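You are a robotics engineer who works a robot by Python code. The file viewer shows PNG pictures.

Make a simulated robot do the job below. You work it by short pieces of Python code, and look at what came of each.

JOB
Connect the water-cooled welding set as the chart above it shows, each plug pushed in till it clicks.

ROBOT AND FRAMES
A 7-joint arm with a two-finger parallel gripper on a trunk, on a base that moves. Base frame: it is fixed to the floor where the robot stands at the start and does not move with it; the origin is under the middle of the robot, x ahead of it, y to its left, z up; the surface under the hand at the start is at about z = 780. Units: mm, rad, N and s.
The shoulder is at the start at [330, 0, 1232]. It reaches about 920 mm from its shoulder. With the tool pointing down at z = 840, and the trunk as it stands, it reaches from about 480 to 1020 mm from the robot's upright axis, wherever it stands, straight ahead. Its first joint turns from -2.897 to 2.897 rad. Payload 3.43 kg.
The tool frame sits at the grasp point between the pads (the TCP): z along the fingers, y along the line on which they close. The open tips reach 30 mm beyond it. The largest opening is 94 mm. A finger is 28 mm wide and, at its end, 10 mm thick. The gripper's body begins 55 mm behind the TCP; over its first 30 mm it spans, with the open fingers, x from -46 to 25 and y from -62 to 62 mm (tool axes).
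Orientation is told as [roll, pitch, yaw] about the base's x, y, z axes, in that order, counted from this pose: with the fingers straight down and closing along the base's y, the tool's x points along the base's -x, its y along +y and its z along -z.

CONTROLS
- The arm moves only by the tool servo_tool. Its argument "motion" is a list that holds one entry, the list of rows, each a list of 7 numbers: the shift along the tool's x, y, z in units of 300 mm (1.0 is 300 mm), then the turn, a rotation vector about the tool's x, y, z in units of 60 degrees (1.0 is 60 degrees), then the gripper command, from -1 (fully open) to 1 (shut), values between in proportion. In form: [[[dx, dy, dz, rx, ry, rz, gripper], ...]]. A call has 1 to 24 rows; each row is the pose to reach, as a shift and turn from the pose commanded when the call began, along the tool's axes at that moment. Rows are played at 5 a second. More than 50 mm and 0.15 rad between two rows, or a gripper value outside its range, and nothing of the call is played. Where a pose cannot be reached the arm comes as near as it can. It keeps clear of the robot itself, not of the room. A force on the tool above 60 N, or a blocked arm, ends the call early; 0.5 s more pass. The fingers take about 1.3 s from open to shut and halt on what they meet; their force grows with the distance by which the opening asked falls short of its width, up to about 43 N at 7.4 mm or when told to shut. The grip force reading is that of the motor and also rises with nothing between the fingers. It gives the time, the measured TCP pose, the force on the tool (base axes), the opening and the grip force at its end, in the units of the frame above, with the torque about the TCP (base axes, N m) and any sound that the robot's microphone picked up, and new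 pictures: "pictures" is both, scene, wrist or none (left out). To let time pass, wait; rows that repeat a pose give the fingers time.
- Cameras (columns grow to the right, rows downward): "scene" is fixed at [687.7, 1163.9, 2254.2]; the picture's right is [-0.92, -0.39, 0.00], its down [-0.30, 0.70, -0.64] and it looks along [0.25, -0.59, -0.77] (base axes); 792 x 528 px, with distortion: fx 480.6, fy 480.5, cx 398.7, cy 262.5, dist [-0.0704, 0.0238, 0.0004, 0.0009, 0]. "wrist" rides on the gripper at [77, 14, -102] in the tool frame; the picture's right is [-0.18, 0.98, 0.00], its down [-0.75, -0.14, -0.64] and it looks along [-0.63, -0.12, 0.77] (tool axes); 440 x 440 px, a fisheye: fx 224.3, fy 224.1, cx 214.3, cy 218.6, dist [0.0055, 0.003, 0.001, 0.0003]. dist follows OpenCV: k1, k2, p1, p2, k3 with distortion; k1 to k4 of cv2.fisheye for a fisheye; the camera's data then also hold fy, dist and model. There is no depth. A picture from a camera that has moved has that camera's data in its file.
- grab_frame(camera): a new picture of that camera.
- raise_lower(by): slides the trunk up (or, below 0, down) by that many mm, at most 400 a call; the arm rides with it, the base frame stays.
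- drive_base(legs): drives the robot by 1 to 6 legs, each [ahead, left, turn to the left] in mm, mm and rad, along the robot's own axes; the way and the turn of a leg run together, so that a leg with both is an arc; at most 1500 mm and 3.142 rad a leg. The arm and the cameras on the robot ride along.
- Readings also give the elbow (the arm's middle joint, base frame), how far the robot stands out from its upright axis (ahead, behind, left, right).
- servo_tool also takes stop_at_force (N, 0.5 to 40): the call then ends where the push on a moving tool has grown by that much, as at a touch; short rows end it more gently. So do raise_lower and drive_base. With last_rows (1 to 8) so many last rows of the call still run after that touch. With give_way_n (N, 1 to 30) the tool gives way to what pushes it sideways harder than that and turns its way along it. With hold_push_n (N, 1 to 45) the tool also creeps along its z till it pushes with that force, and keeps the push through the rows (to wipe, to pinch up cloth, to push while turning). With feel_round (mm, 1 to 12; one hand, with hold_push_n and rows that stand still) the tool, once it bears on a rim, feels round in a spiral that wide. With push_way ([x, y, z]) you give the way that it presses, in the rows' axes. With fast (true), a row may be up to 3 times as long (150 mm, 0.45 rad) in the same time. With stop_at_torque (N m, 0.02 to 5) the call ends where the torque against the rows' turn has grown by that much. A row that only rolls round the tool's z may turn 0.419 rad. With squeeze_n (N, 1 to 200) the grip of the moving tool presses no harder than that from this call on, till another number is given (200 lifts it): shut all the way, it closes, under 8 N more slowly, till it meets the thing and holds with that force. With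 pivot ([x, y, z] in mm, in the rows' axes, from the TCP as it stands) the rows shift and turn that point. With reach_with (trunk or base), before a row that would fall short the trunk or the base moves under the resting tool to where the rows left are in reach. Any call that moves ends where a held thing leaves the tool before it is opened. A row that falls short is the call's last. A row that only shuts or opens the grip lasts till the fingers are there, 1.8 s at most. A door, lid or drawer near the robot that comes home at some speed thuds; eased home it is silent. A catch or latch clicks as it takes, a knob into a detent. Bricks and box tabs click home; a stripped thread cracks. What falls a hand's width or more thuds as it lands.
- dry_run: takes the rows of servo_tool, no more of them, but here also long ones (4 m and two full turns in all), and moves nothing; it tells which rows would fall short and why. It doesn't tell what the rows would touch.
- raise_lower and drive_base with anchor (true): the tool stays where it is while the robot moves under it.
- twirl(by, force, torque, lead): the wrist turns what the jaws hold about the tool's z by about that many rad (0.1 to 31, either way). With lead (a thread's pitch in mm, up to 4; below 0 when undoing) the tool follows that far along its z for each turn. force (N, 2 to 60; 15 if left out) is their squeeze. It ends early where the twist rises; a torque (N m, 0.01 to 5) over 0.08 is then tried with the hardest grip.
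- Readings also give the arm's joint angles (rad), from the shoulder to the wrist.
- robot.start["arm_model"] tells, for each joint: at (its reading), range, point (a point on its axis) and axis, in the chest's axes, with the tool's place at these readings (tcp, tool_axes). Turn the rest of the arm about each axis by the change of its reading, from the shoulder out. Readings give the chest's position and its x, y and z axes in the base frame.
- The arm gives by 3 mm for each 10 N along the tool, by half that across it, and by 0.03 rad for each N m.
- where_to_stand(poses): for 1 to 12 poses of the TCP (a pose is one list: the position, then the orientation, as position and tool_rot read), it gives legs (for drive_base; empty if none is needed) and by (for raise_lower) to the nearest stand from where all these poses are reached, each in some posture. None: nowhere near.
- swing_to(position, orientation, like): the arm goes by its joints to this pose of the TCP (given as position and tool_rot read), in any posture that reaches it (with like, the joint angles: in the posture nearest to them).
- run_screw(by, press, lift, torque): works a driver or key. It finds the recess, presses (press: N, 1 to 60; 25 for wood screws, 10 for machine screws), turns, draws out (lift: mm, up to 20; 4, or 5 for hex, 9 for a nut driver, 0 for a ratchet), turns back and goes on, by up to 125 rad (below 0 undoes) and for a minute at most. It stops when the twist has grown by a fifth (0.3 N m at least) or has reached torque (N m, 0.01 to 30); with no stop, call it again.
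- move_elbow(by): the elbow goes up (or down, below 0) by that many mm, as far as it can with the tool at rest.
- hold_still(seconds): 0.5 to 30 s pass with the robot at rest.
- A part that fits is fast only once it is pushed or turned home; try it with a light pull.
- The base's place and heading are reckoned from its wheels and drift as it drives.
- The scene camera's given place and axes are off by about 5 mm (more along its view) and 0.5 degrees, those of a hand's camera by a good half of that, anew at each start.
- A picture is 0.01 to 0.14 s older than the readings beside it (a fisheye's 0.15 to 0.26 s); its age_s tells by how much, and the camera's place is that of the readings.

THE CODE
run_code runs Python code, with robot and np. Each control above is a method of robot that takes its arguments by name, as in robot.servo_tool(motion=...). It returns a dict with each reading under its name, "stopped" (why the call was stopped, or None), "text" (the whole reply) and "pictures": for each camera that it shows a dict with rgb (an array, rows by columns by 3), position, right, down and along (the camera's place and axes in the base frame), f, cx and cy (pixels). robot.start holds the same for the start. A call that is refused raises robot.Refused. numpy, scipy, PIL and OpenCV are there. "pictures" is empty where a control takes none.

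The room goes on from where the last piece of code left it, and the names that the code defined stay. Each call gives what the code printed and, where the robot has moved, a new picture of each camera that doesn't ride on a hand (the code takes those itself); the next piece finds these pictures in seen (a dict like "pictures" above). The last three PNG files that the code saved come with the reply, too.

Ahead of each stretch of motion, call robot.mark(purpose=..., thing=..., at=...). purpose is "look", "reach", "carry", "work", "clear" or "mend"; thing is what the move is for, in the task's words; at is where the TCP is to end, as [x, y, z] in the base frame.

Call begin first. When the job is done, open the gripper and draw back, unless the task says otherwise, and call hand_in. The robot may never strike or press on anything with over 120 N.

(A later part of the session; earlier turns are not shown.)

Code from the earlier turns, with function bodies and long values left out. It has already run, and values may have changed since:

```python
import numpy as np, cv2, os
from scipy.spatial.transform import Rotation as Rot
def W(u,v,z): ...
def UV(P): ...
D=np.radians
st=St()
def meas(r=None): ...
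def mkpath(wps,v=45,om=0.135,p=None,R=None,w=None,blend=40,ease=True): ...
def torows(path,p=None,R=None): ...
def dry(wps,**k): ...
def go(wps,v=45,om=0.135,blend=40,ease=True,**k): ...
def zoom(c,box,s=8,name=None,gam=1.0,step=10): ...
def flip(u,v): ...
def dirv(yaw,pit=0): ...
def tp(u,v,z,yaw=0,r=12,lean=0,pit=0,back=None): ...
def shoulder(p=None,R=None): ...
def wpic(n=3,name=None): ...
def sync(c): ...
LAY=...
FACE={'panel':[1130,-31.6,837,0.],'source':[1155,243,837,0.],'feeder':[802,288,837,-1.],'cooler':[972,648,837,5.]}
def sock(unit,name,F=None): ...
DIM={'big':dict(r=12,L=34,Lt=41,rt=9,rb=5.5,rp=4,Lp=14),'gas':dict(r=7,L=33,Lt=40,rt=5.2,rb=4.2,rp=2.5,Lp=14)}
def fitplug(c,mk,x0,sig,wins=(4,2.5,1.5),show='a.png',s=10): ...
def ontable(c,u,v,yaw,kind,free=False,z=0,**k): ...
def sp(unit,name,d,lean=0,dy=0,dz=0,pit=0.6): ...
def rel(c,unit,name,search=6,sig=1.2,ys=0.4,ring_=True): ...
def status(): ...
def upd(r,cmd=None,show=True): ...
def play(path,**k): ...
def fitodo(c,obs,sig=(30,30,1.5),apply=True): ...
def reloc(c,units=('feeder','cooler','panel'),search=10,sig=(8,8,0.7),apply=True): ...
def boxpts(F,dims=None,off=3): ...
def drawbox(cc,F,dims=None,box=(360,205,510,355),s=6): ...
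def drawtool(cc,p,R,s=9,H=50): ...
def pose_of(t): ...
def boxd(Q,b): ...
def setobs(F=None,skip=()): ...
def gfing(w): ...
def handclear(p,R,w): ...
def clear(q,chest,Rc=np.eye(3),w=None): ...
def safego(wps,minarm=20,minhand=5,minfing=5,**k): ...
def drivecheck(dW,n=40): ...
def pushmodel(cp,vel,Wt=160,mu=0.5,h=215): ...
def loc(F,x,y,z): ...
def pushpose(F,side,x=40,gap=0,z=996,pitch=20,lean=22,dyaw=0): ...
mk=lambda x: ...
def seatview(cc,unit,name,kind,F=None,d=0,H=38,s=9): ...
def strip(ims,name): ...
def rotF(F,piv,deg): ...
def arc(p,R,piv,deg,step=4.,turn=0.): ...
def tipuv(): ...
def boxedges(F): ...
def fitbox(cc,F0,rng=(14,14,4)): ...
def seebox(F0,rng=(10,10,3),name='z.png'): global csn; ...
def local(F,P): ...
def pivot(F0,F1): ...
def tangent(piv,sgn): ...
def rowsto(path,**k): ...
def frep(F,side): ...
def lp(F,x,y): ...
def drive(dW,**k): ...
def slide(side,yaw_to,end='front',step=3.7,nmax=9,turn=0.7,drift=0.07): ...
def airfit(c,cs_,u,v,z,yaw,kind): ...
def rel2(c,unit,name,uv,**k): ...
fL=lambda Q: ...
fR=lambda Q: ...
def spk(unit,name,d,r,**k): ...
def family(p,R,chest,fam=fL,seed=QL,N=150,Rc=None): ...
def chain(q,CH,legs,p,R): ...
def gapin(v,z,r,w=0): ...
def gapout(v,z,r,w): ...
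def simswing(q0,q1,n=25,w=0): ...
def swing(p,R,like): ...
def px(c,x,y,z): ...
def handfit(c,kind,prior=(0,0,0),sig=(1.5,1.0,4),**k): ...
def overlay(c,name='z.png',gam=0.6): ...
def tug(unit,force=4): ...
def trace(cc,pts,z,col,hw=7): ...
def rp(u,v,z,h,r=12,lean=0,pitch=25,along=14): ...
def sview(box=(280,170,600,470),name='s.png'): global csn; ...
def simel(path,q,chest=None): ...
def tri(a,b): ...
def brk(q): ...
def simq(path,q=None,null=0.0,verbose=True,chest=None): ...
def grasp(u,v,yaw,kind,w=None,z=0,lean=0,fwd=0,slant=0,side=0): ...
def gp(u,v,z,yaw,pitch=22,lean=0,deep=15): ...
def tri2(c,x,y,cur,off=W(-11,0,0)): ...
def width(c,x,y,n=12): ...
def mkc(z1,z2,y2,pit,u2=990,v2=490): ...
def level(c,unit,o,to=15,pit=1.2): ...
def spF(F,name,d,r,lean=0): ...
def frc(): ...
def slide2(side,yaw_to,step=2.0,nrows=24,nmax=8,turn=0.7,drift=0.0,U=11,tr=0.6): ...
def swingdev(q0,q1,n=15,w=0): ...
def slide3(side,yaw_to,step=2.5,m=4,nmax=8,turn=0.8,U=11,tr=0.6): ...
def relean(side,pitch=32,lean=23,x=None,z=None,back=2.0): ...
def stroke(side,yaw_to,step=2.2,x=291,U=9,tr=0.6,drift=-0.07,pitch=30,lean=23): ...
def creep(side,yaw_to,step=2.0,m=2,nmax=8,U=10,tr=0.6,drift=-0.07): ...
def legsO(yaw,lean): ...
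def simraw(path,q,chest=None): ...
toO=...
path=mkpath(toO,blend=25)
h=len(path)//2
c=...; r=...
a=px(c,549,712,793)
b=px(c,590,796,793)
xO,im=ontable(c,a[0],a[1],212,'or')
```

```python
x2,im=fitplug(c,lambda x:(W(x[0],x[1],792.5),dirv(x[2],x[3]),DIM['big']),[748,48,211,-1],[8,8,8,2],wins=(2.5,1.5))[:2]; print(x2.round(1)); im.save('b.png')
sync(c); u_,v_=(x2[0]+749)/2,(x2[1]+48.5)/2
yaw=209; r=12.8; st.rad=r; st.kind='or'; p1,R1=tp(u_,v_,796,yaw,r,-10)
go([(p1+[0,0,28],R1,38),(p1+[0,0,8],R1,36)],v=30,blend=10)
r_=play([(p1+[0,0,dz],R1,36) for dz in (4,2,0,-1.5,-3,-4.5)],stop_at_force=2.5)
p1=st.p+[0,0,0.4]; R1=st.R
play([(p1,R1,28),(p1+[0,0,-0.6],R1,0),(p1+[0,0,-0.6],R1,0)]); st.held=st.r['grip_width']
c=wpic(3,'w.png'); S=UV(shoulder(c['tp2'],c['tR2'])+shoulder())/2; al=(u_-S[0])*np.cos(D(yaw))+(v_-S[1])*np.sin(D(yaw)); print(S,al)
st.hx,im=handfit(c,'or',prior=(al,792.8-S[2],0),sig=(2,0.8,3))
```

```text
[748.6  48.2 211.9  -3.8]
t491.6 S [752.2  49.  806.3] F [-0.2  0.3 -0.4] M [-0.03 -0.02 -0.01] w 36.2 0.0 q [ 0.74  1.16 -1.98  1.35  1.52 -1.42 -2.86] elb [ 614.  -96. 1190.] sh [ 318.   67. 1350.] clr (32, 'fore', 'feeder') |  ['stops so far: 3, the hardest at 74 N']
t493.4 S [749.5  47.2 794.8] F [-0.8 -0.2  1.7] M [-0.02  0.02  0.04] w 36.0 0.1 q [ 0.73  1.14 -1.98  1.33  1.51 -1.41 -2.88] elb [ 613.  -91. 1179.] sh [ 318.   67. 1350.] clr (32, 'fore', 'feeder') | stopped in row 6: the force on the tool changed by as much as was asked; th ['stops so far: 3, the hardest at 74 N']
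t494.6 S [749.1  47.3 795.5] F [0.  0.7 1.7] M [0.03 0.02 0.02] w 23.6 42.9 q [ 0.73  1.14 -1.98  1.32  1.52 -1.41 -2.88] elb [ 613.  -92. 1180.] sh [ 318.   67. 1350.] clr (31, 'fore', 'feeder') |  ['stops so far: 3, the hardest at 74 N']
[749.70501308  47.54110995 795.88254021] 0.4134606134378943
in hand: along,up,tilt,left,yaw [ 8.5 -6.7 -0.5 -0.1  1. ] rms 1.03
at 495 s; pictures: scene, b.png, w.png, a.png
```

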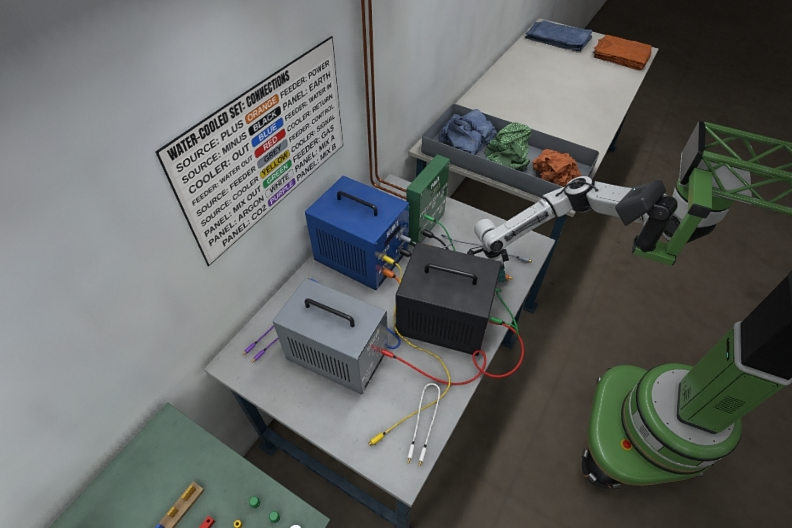

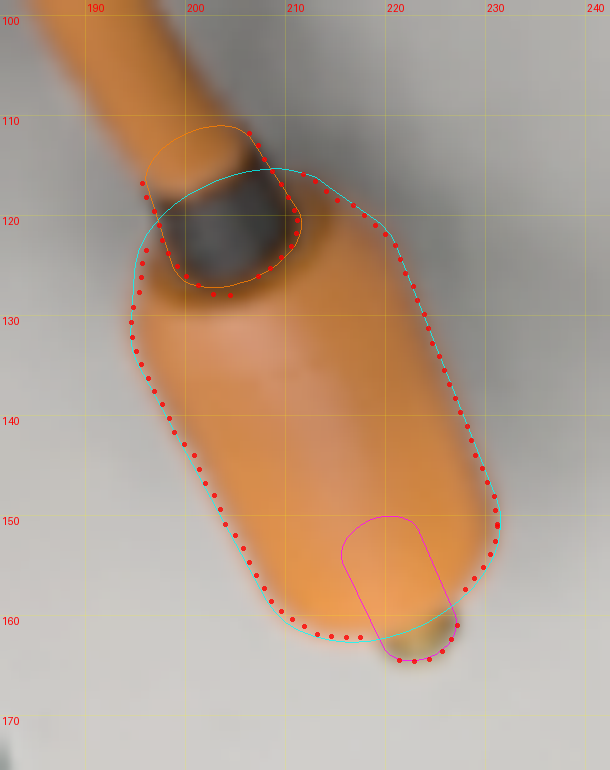

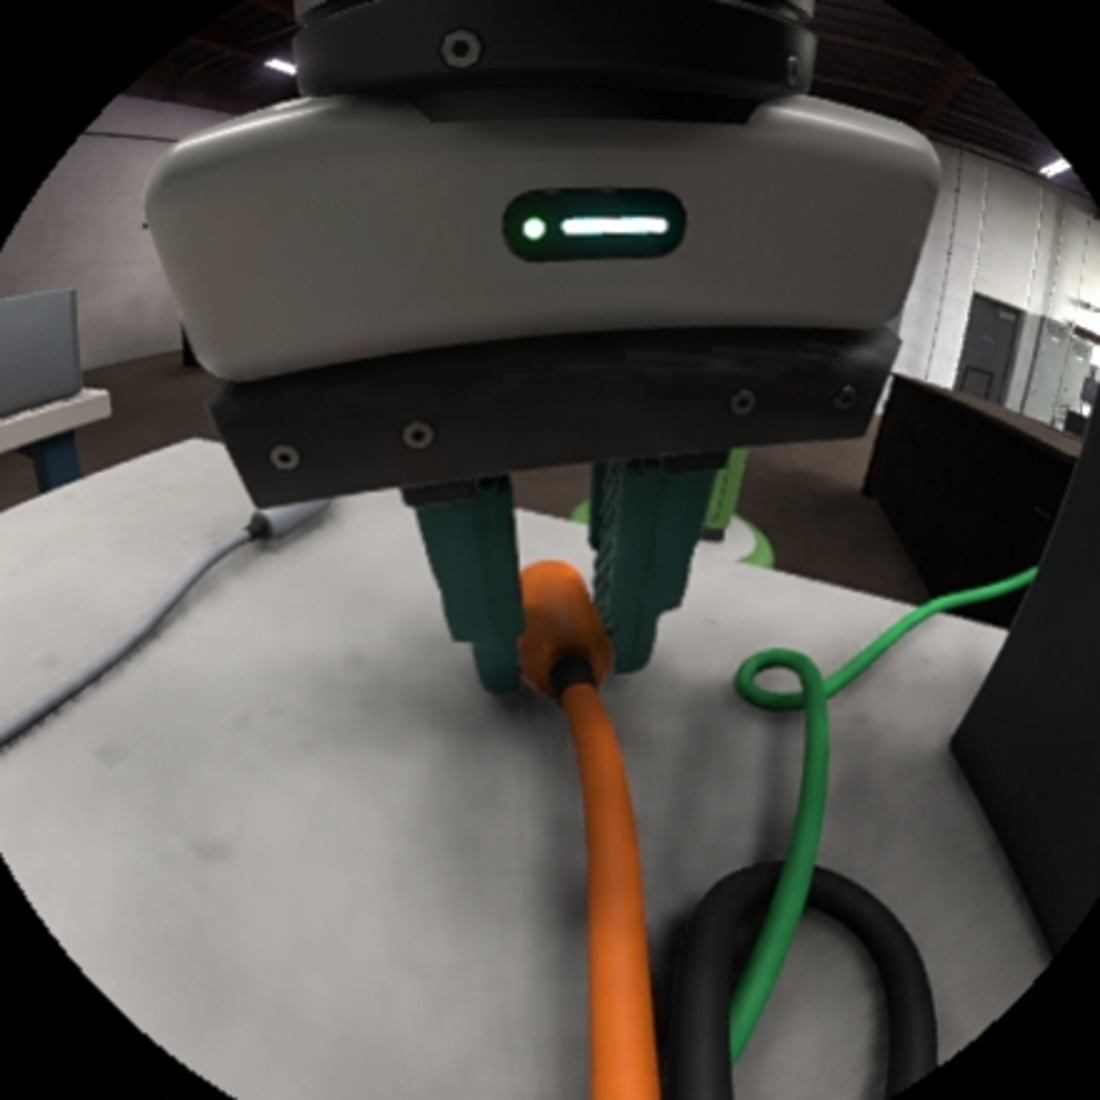

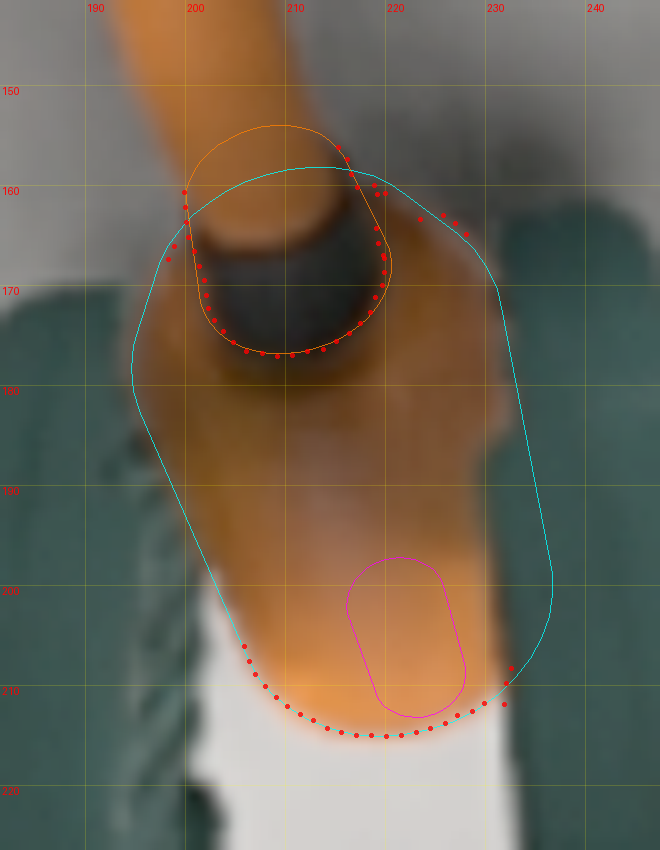

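```python
st.kind='big'; st.hx,im=handfit(c,'big',prior=(0.5,-3.3,-3),sig=(2,0.8,3))
F=FACE['feeder']; Fc=[F[0]-5,F[1]+3,840,F[3]]; FACE['feeder']=Fc; setobs()
pre=sp('feeder','POWER',36,dz=4); print(UV(pre[0]),sock('feeder','POWER'))
cc=[(*tp(732,44,845,198,12.8,-10),0),(*tp(690,72,868,150,12.8,-5),0),(*tp(672,140,865,95,12.8,0),0),(*tp(690,192,852,48,12.8,0),0),(*pre,0),(*pre,0)]
path=mkpath(cc,blend=25,v=35); q=simq(path); simraw(path,np.array(st.r['joint angles']))
```

```text
in hand: along,up,tilt,left,yaw [ 4.5 -4.1 -2.6 -0.   0.6] rms 0.64
[674.95501213 205.93284943 867.86154847] [744.66487893 223.59914832 840.        ]
27 rows; end q [ 1.67  0.37 -2.4   2.09 -0.03 -1.47  0.7 ] elb [347. -41. 994.] arm (46, 'feeder', 'fore', 0) hand (42, 'feeder', 'body', 19) fing (44, 'pWATER OUT', 26) margin (0.16, 'j3', 26) err 0.0
   raw end [ 1.65  0.38 -2.4   2.1  -0.03 -1.47  0.71] elb [349. -44. 995.] (0.17, 'j3', 26)
at 495 s; pictures: a.png
```

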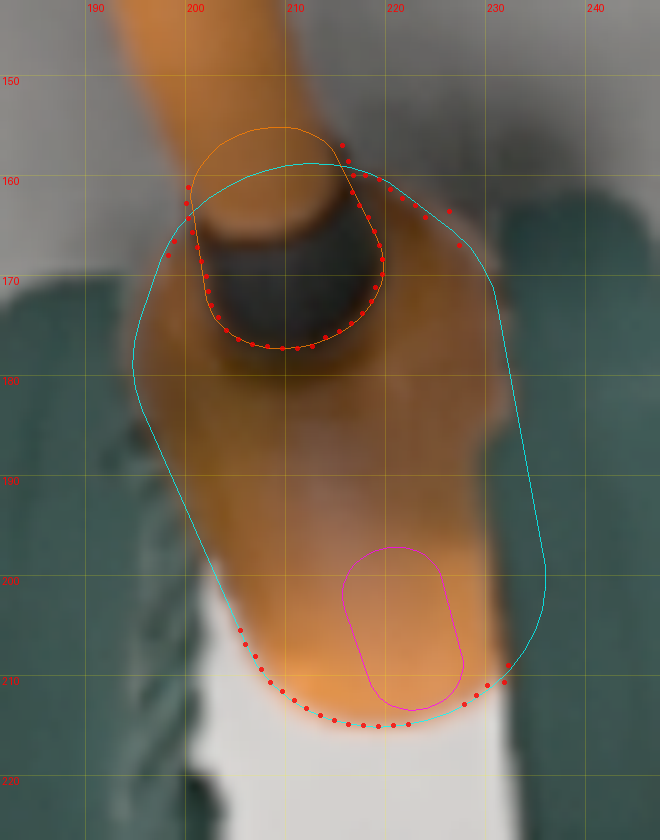

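```python
st.hx=np.array([3.8,-3.7,-2.6,0,0.])
robot.mark(purpose='carry',thing='orange plug to FEEDER: POWER',at=[float(x) for x in sp('feeder','POWER',22)[0]])
cc=[(*tp(735,46,845,198,12.8,-10),0),(*tp(700,75,868,150,12.8,-5),0),(*tp(685,135,865,98,12.8,0),0),(*tp(692,178,858,60,12.8,0),0)]
r=safego(cc,blend=25,v=35)
c=wpic(3,'w.png'); sview()
```

```text
21 rows; end q [ 1.49  0.74 -2.17  2.19  0.6  -1.3  -0.01] elb [ 398. -156. 1062.] arm (45, 'feeder', 'fore', 0) hand (42, 'feeder', 'body', 17) fing (51, 'feeder', 20) margin (0.2, 'j7', 0) err 0.0
t499.3 S [695.8 177.2 858.3] F [ 9.4  3.4 -0.4] M [ 0.13 -0.25  0.59] w 23.7 43.3 q [ 1.49  0.75 -2.17  2.2   0.6  -1.29 -0.01] elb [ 403. -158. 1066.] sh [ 318.   67. 1350.] clr (115, 'wristax', 'feeder') |  ['stops so far: 3, the hardest at 74 N']
at 499 s; pictures: scene, w.png, s.png
```

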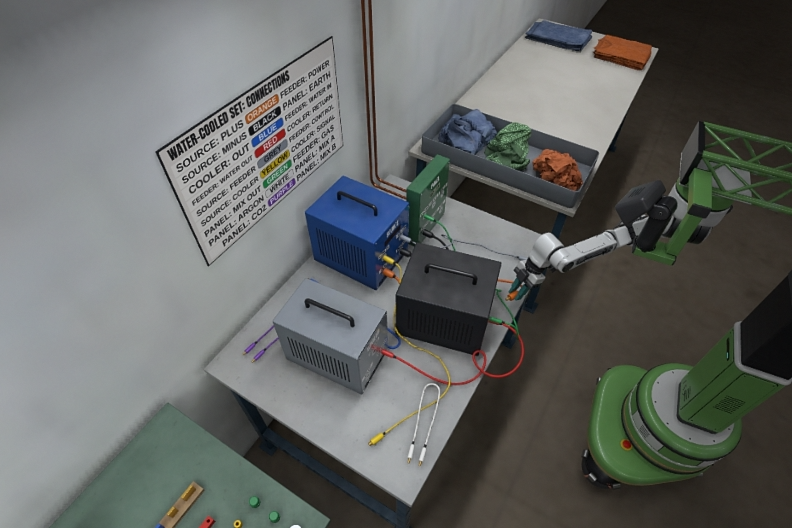

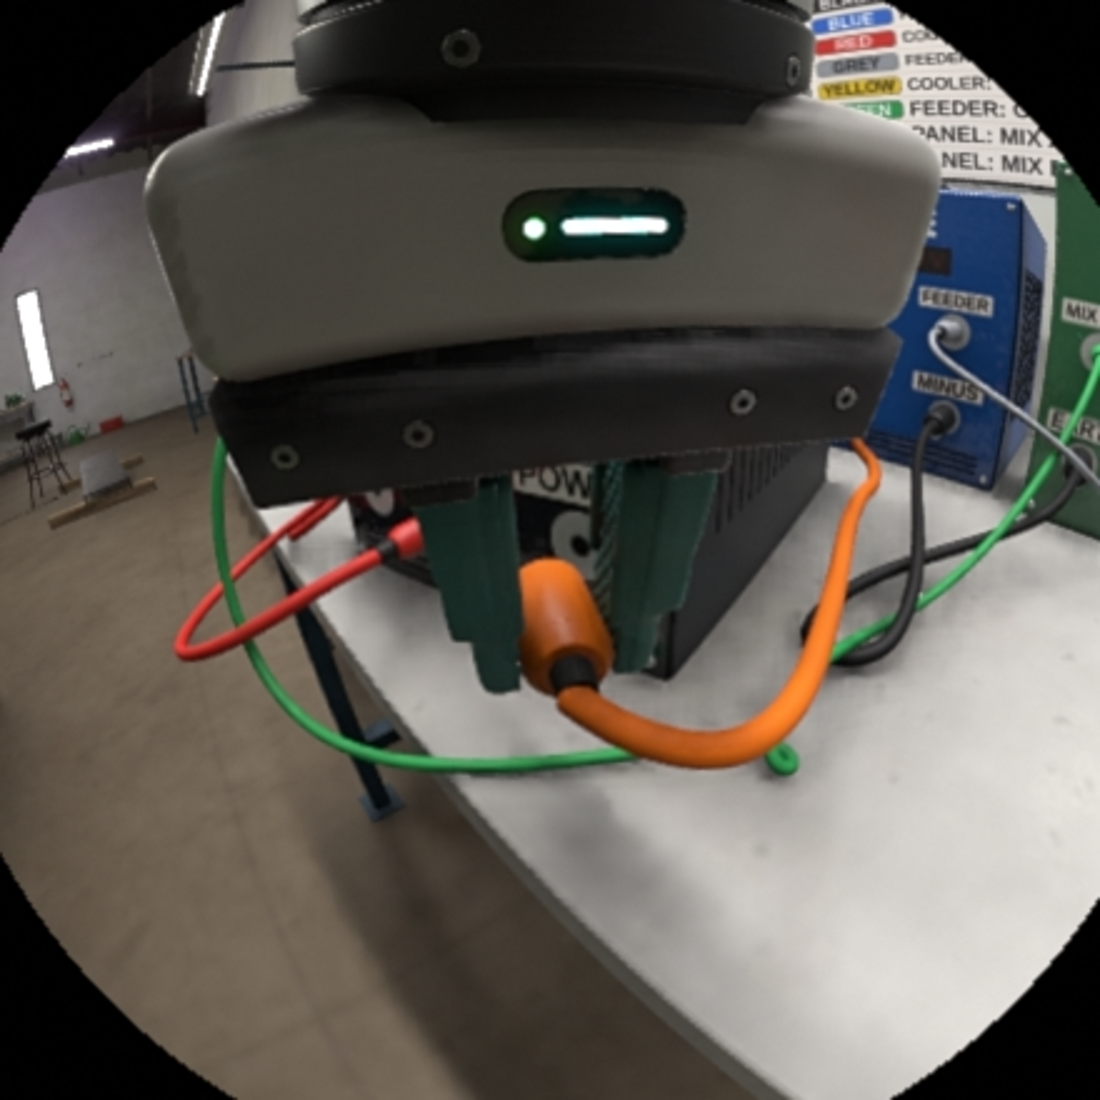

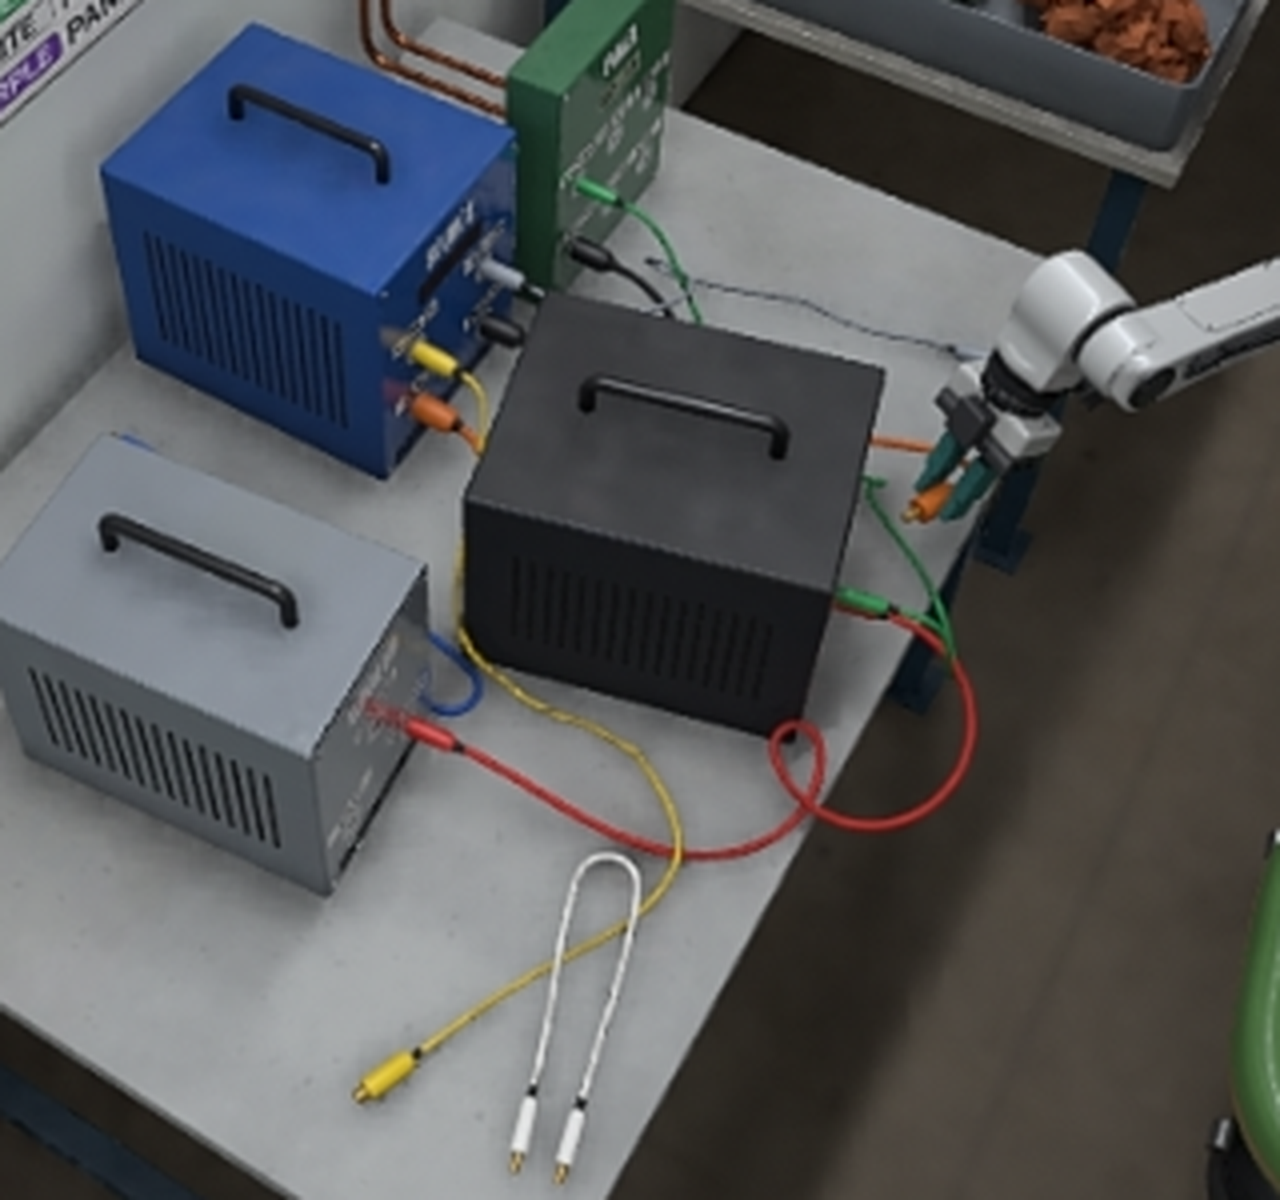

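```python
zoom(c,(190,205,230,245),20,name='a.png',gam=0.7,step=5)
print(flip(580,545), px(c,580,545,840), sock('feeder','POWER'), 'FR', px(c,667,679,780),'RR',px(c,827,480,780))
for x,y in ((600,722),(700,752),(790,715),(825,640),(850,540),(875,478),(858,440)): print([px(c,x,y,z).round().tolist() for z in (835,855)])
hx,im=handfit(c,'big',prior=st.hx[:3],sig=(1,0.8,3),show='h.png')
```

```text
[207.3 221.3] [746.30744544 223.04046331 840.        ] [744.66487893 223.59914832 840.        ] FR [762.00018926 184.61087512 780.        ] RR [1057.76896938  254.30859724  780.        ]
[[686.0, 144.0, 835.0], [673.0, 129.0, 855.0]]
[[697.0, 117.0, 835.0], [682.0, 107.0, 855.0]]
[[725.0, 107.0, 835.0], [705.0, 98.0, 855.0]]
[[765.0, 117.0, 835.0], [738.0, 107.0, 855.0]]
[[845.0, 145.0, 835.0], [803.0, 129.0, 855.0]]
[[940.0, 170.0, 835.0], [882.0, 150.0, 855.0]]
[[1014.0, 213.0, 835.0], [943.0, 186.0, 855.0]]
in hand: along,up,tilt,left,yaw [ 3.5 -2.7 -2.6  0.1  0.5] rms 0.65
at 499 s; pictures: a.png, h.png
```

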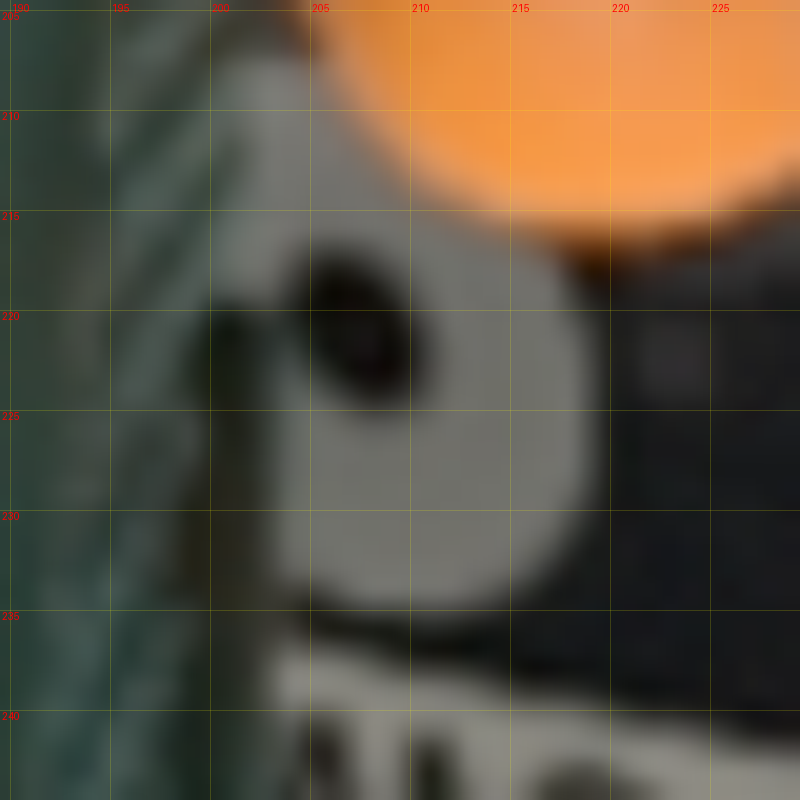

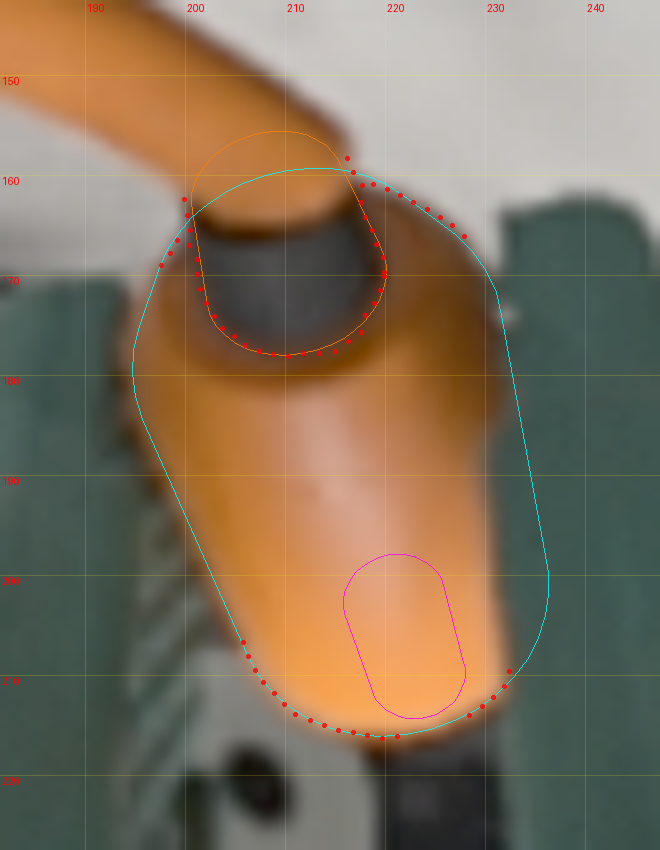

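```python
import inspect
print(LAY)
c=wpic(3,'a.png'); status()
```

```text
{'panel': {'EARTH': (75, 0), 'ARGON': (0, 0), 'CO2': (-75, 0), 'MIX OUT': (75, 90), 'MIX A': (0, 90), 'MIX B': (-75, 90)}, 'source': {'PLUS': (60, 0), 'MINUS': (-60, 0), 'COOLER': (60, 80), 'FEEDER': (-60, 80)}, 'feeder': {'WATER IN': (75, 0), 'WATER OUT': (0, 0), 'POWER': (-75, 0), 'GAS': (50, 80), 'CONTROL': (-50, 80)}, 'cooler': {'OUT': (50, 0), 'RETURN': (-50, 0), 'SIGNAL': (0, 80)}}
t499.3 S [695.8 177.2 858.3] F [ 9.4  3.4 -0.4] M [ 0.13 -0.25  0.59] w 23.7 43.3 q [ 1.49  0.75 -2.17  2.2   0.6  -1.29 -0.01] elb [ 403. -158. 1066.] sh [ 318.   67. 1350.] clr (115, 'wristax', 'feeder') |  ['stops so far: 3, the hardest at 74 N']
at 499 s; pictures: a.png
```

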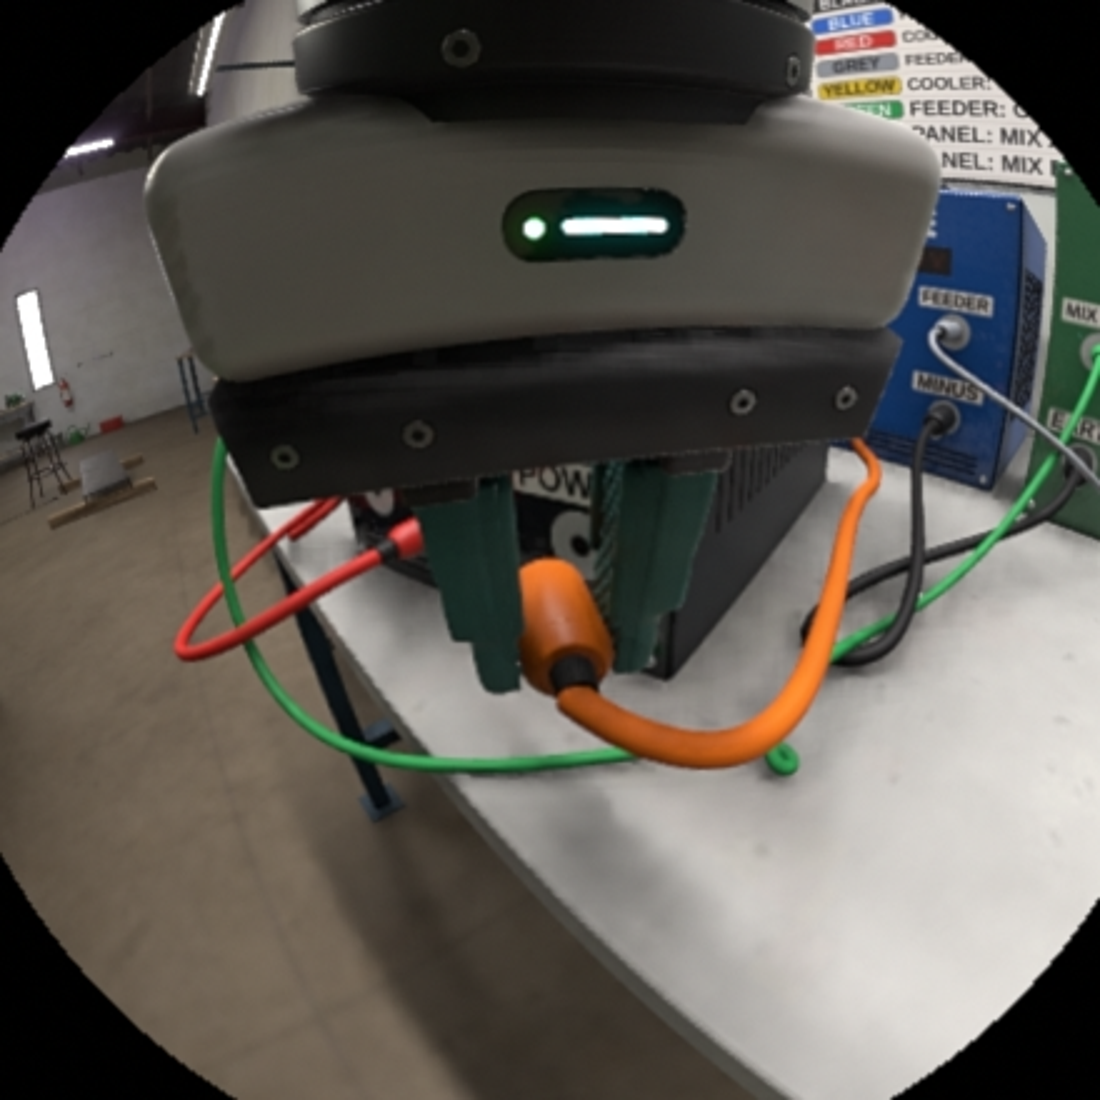

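```python
st.hx=np.array(st.hx); print(st.hx)
print(sock('feeder','POWER'))
wps=[(*tp(712,204,848,35,12.8),0),(*sp('feeder','POWER',21,dz=1),0)]
path=mkpath(wps,v=20,om=0.1); print(len(path)); simq(path); print(st.sim)
```

```text
[ 3.8 -3.7 -2.6  0.   0. ]
[744.66487893 223.59914832 840.        ]
10
10 rows; end q [ 1.56  0.37 -2.3   2.05 -0.01 -1.46  0.7 ] elb [361. -37. 994.] arm (99, 'feeder', 'wristax', 4) hand (32, 'feeder', 'body', 4) fing (31, 'feeder', 8) margin (0.27, 'j3', 9) err 0.0
(99, 32, 0.27, np.float64(2.341314042719838e-13), 31)
at 499 s; pictures: none, as the robot has not moved
```

```python
robot.mark(purpose='carry',thing='orange plug to FEEDER: POWER',at=[float(x) for x in sp('feeder','POWER',21)[0]])
r=play(path+[path[-1]],stop_at_force=12)
c=wpic(3,'b.png'); x,im=handfit(c,'or',prior=tuple(st.hx[:3]),sig=(1.5,1.2,3)); im.save('h.png')
```

```text
t502.3 S [722.5 216.8 848. ] F [ 7.7  1.9 -0.2] M [ 0.07 -0.34  0.43] w 23.8 43.3 q [ 1.56  0.38 -2.3   2.06 -0.01 -1.45  0.7 ] elb [363. -40. 996.] sh [ 318.   67. 1350.] clr (104, 'wristax', 'feeder') |  ['stops so far: 3, the hardest at 74 N']
in hand: along,up,tilt,left,yaw [ 5.2 -3.9 -0.8  0.2  0.9] rms 0.73
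at 502 s; pictures: scene, b.png, a.png, h.png
```

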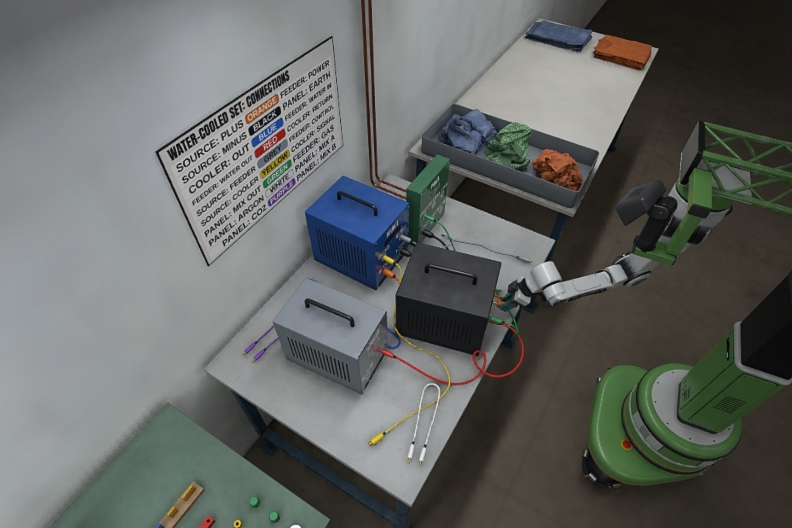

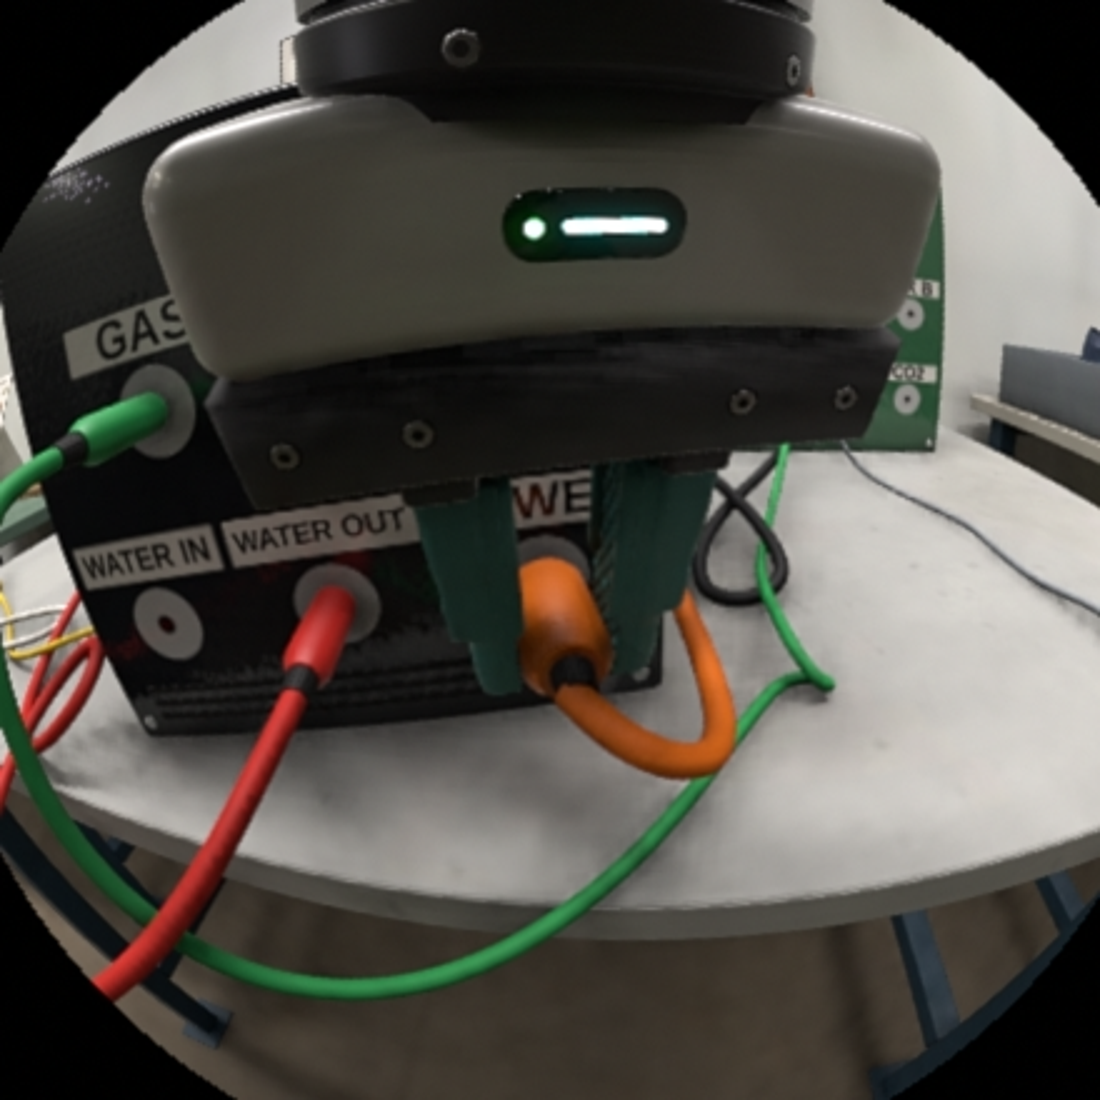

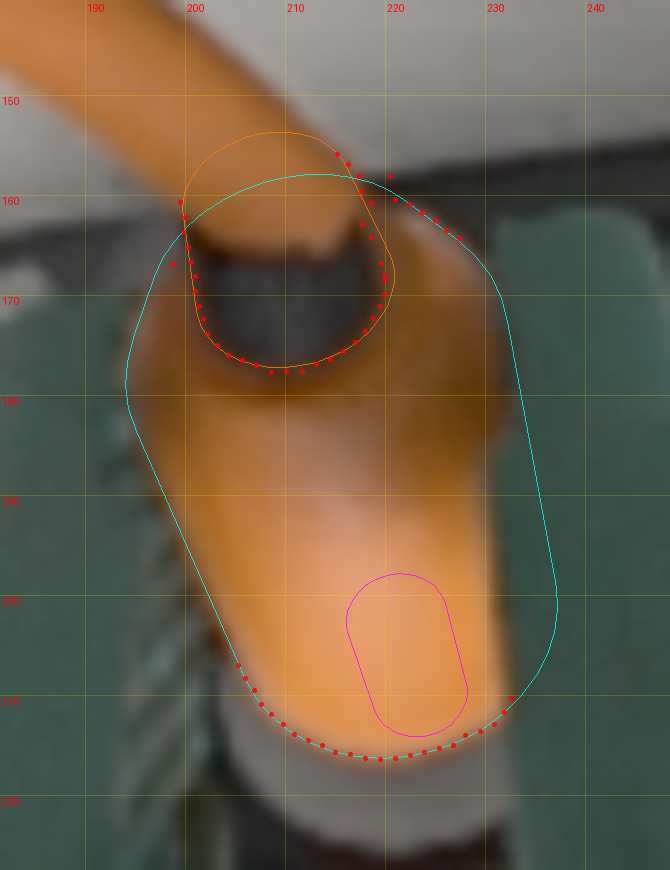

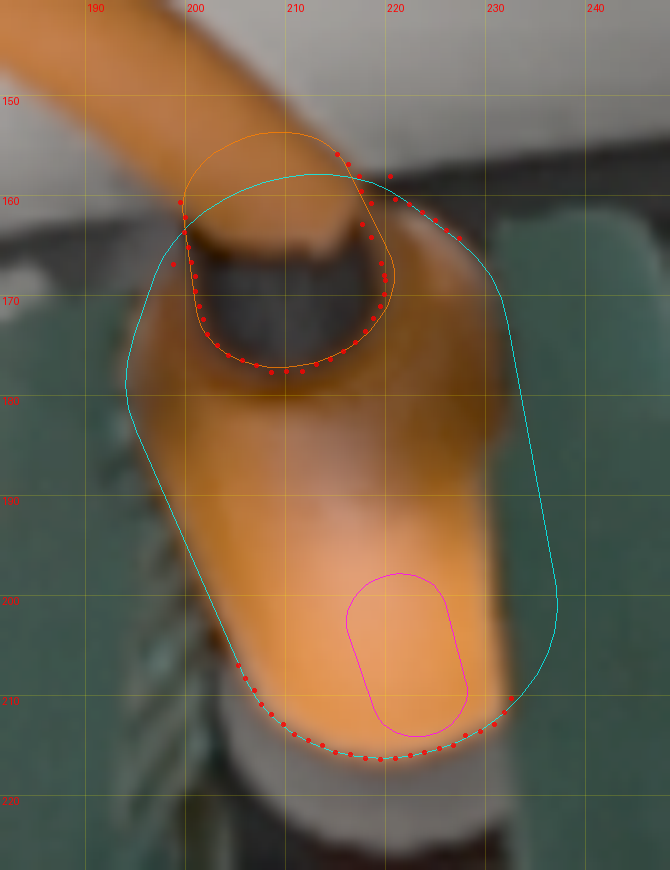

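```python
st.hx=np.array([5.0,-3.9,-1.0,0.2,0.9]); o,F=rel(c,'feeder','POWER',search=9,sig=2.5,ys=0.8)
```

```text
rel: shoulder before, tip left, tip up [19.   1.5  4.8] yaw,pitch [1.3 3. ] face [729.5 295.5 840.1  13.4] ['WATER IN'] 15 edge pts, chi 4.2
at 502 s; pictures: a.png
```

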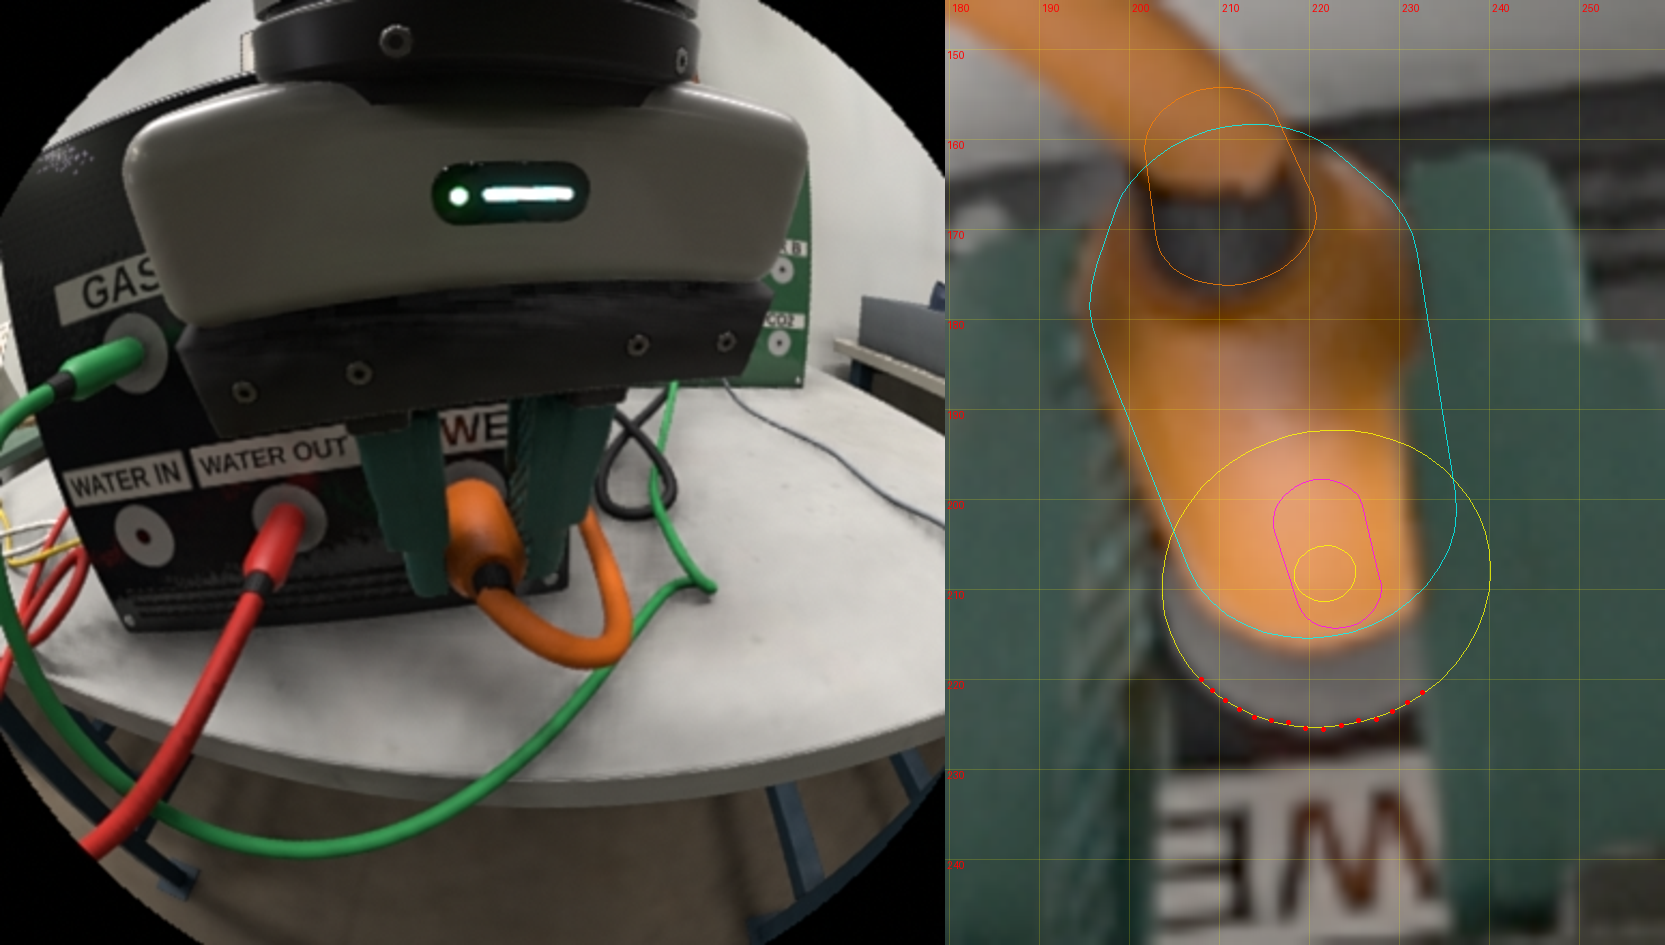

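```python
print(UV(shoulder(st.p,st.R)),UV(shoulder()),UV(shoulder(c['tp2'],c['tR2'])), UV(shoulder(*sp('feeder','POWER',21,dz=1))))
print(np.degrees(Rot.from_matrix(meas()[1]@st.R.T).as_rotvec()), np.degrees(Rot.from_matrix(c['tR2']@st.R.T).as_rotvec()))
print(st.r['text'])
print(st.rad)
```

```text
[720.43214806 217.45053236 844.48210911] [722.49372275 216.79446415 847.98412934] [723.17629605 217.78204534 847.68748036] [719.38439191 217.08151445 844.75887126]
[ 0.24807171 -0.84773092  0.45080947] [ 0.24271079 -0.73490496  0.50060302]
time_s: 502.3
position: [722.2, 112.0, 867.6]
tool_rot: [0.003, -0.455, 0.13]
contact_force: [7.9, 0.9, -0.2]
ft_torque: [0.03, -0.35, 0.43]
grip_width: 23.8
finger_force: 43.3
joint angles: [1.56, 0.377, -2.3, 2.063, -0.007, -1.447, 0.702]
elbow: [364.4, -93.7, 995.8]
joints allow a turn about the tool's z of: [2.443, -5.061]
trunk travel left (down, up): [-544.0, 66.0]
robot x, y, heading: [7.2, 16.0, 0.008]
stands out: [746.0, 450.0, 335.0, 344.0]
chest position: [333.5, 18.1, 1349.6]
chest axes: [[1.0, 0.0069, -0.0003], [-0.0069, 1.0, 0.0], [0.0003, 0.0, 1.0]]
stops so far: 3, the hardest at 74 N
12.8
at 502 s; pictures: none, as the robot has not moved
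```

```python
FACE['feeder']=list(F); st.kind='or'
robot.mark(purpose='work',thing='push the orange plug into FEEDER: POWER',at=[float(x) for x in sp('feeder','POWER',0)[0]])
level(c,'feeder',o,to=17,pit=0.8)
c=wpic(3); x,im=handfit(c,'or',prior=tuple(st.hx[:3]),sig=(1.,1.,2)); st.hx=x; o,F=rel(c,'feeder','POWER',search=6,sig=1.5,ys=0.6)
```

```text
t503.1 S [724.9 217.6 843.2] F [ 7.4  1.  -0.3] M [ 0.09 -0.32  0.32] w 23.9 43.0 q [ 1.54  0.34 -2.26  2.04 -0.   -1.49  0.69] elb [363. -24. 991.] sh [ 318.   67. 1350.] clr (96, 'wristax', 'feeder') |  ['stops so far: 3, the hardest at 74 N']
in hand: along,up,tilt,left,yaw [ 5.6 -4.  -0.2 -0.1  0.7] rms 0.75
rel: shoulder before, tip left, tip up [15.5 -0.3 -0.6] yaw,pitch [-0.6  1.7] face [728.3 296.2 839.1  13.6] ['WATER IN'] 16 edge pts, chi 2.3
at 503 s; pictures: scene, a.png
```

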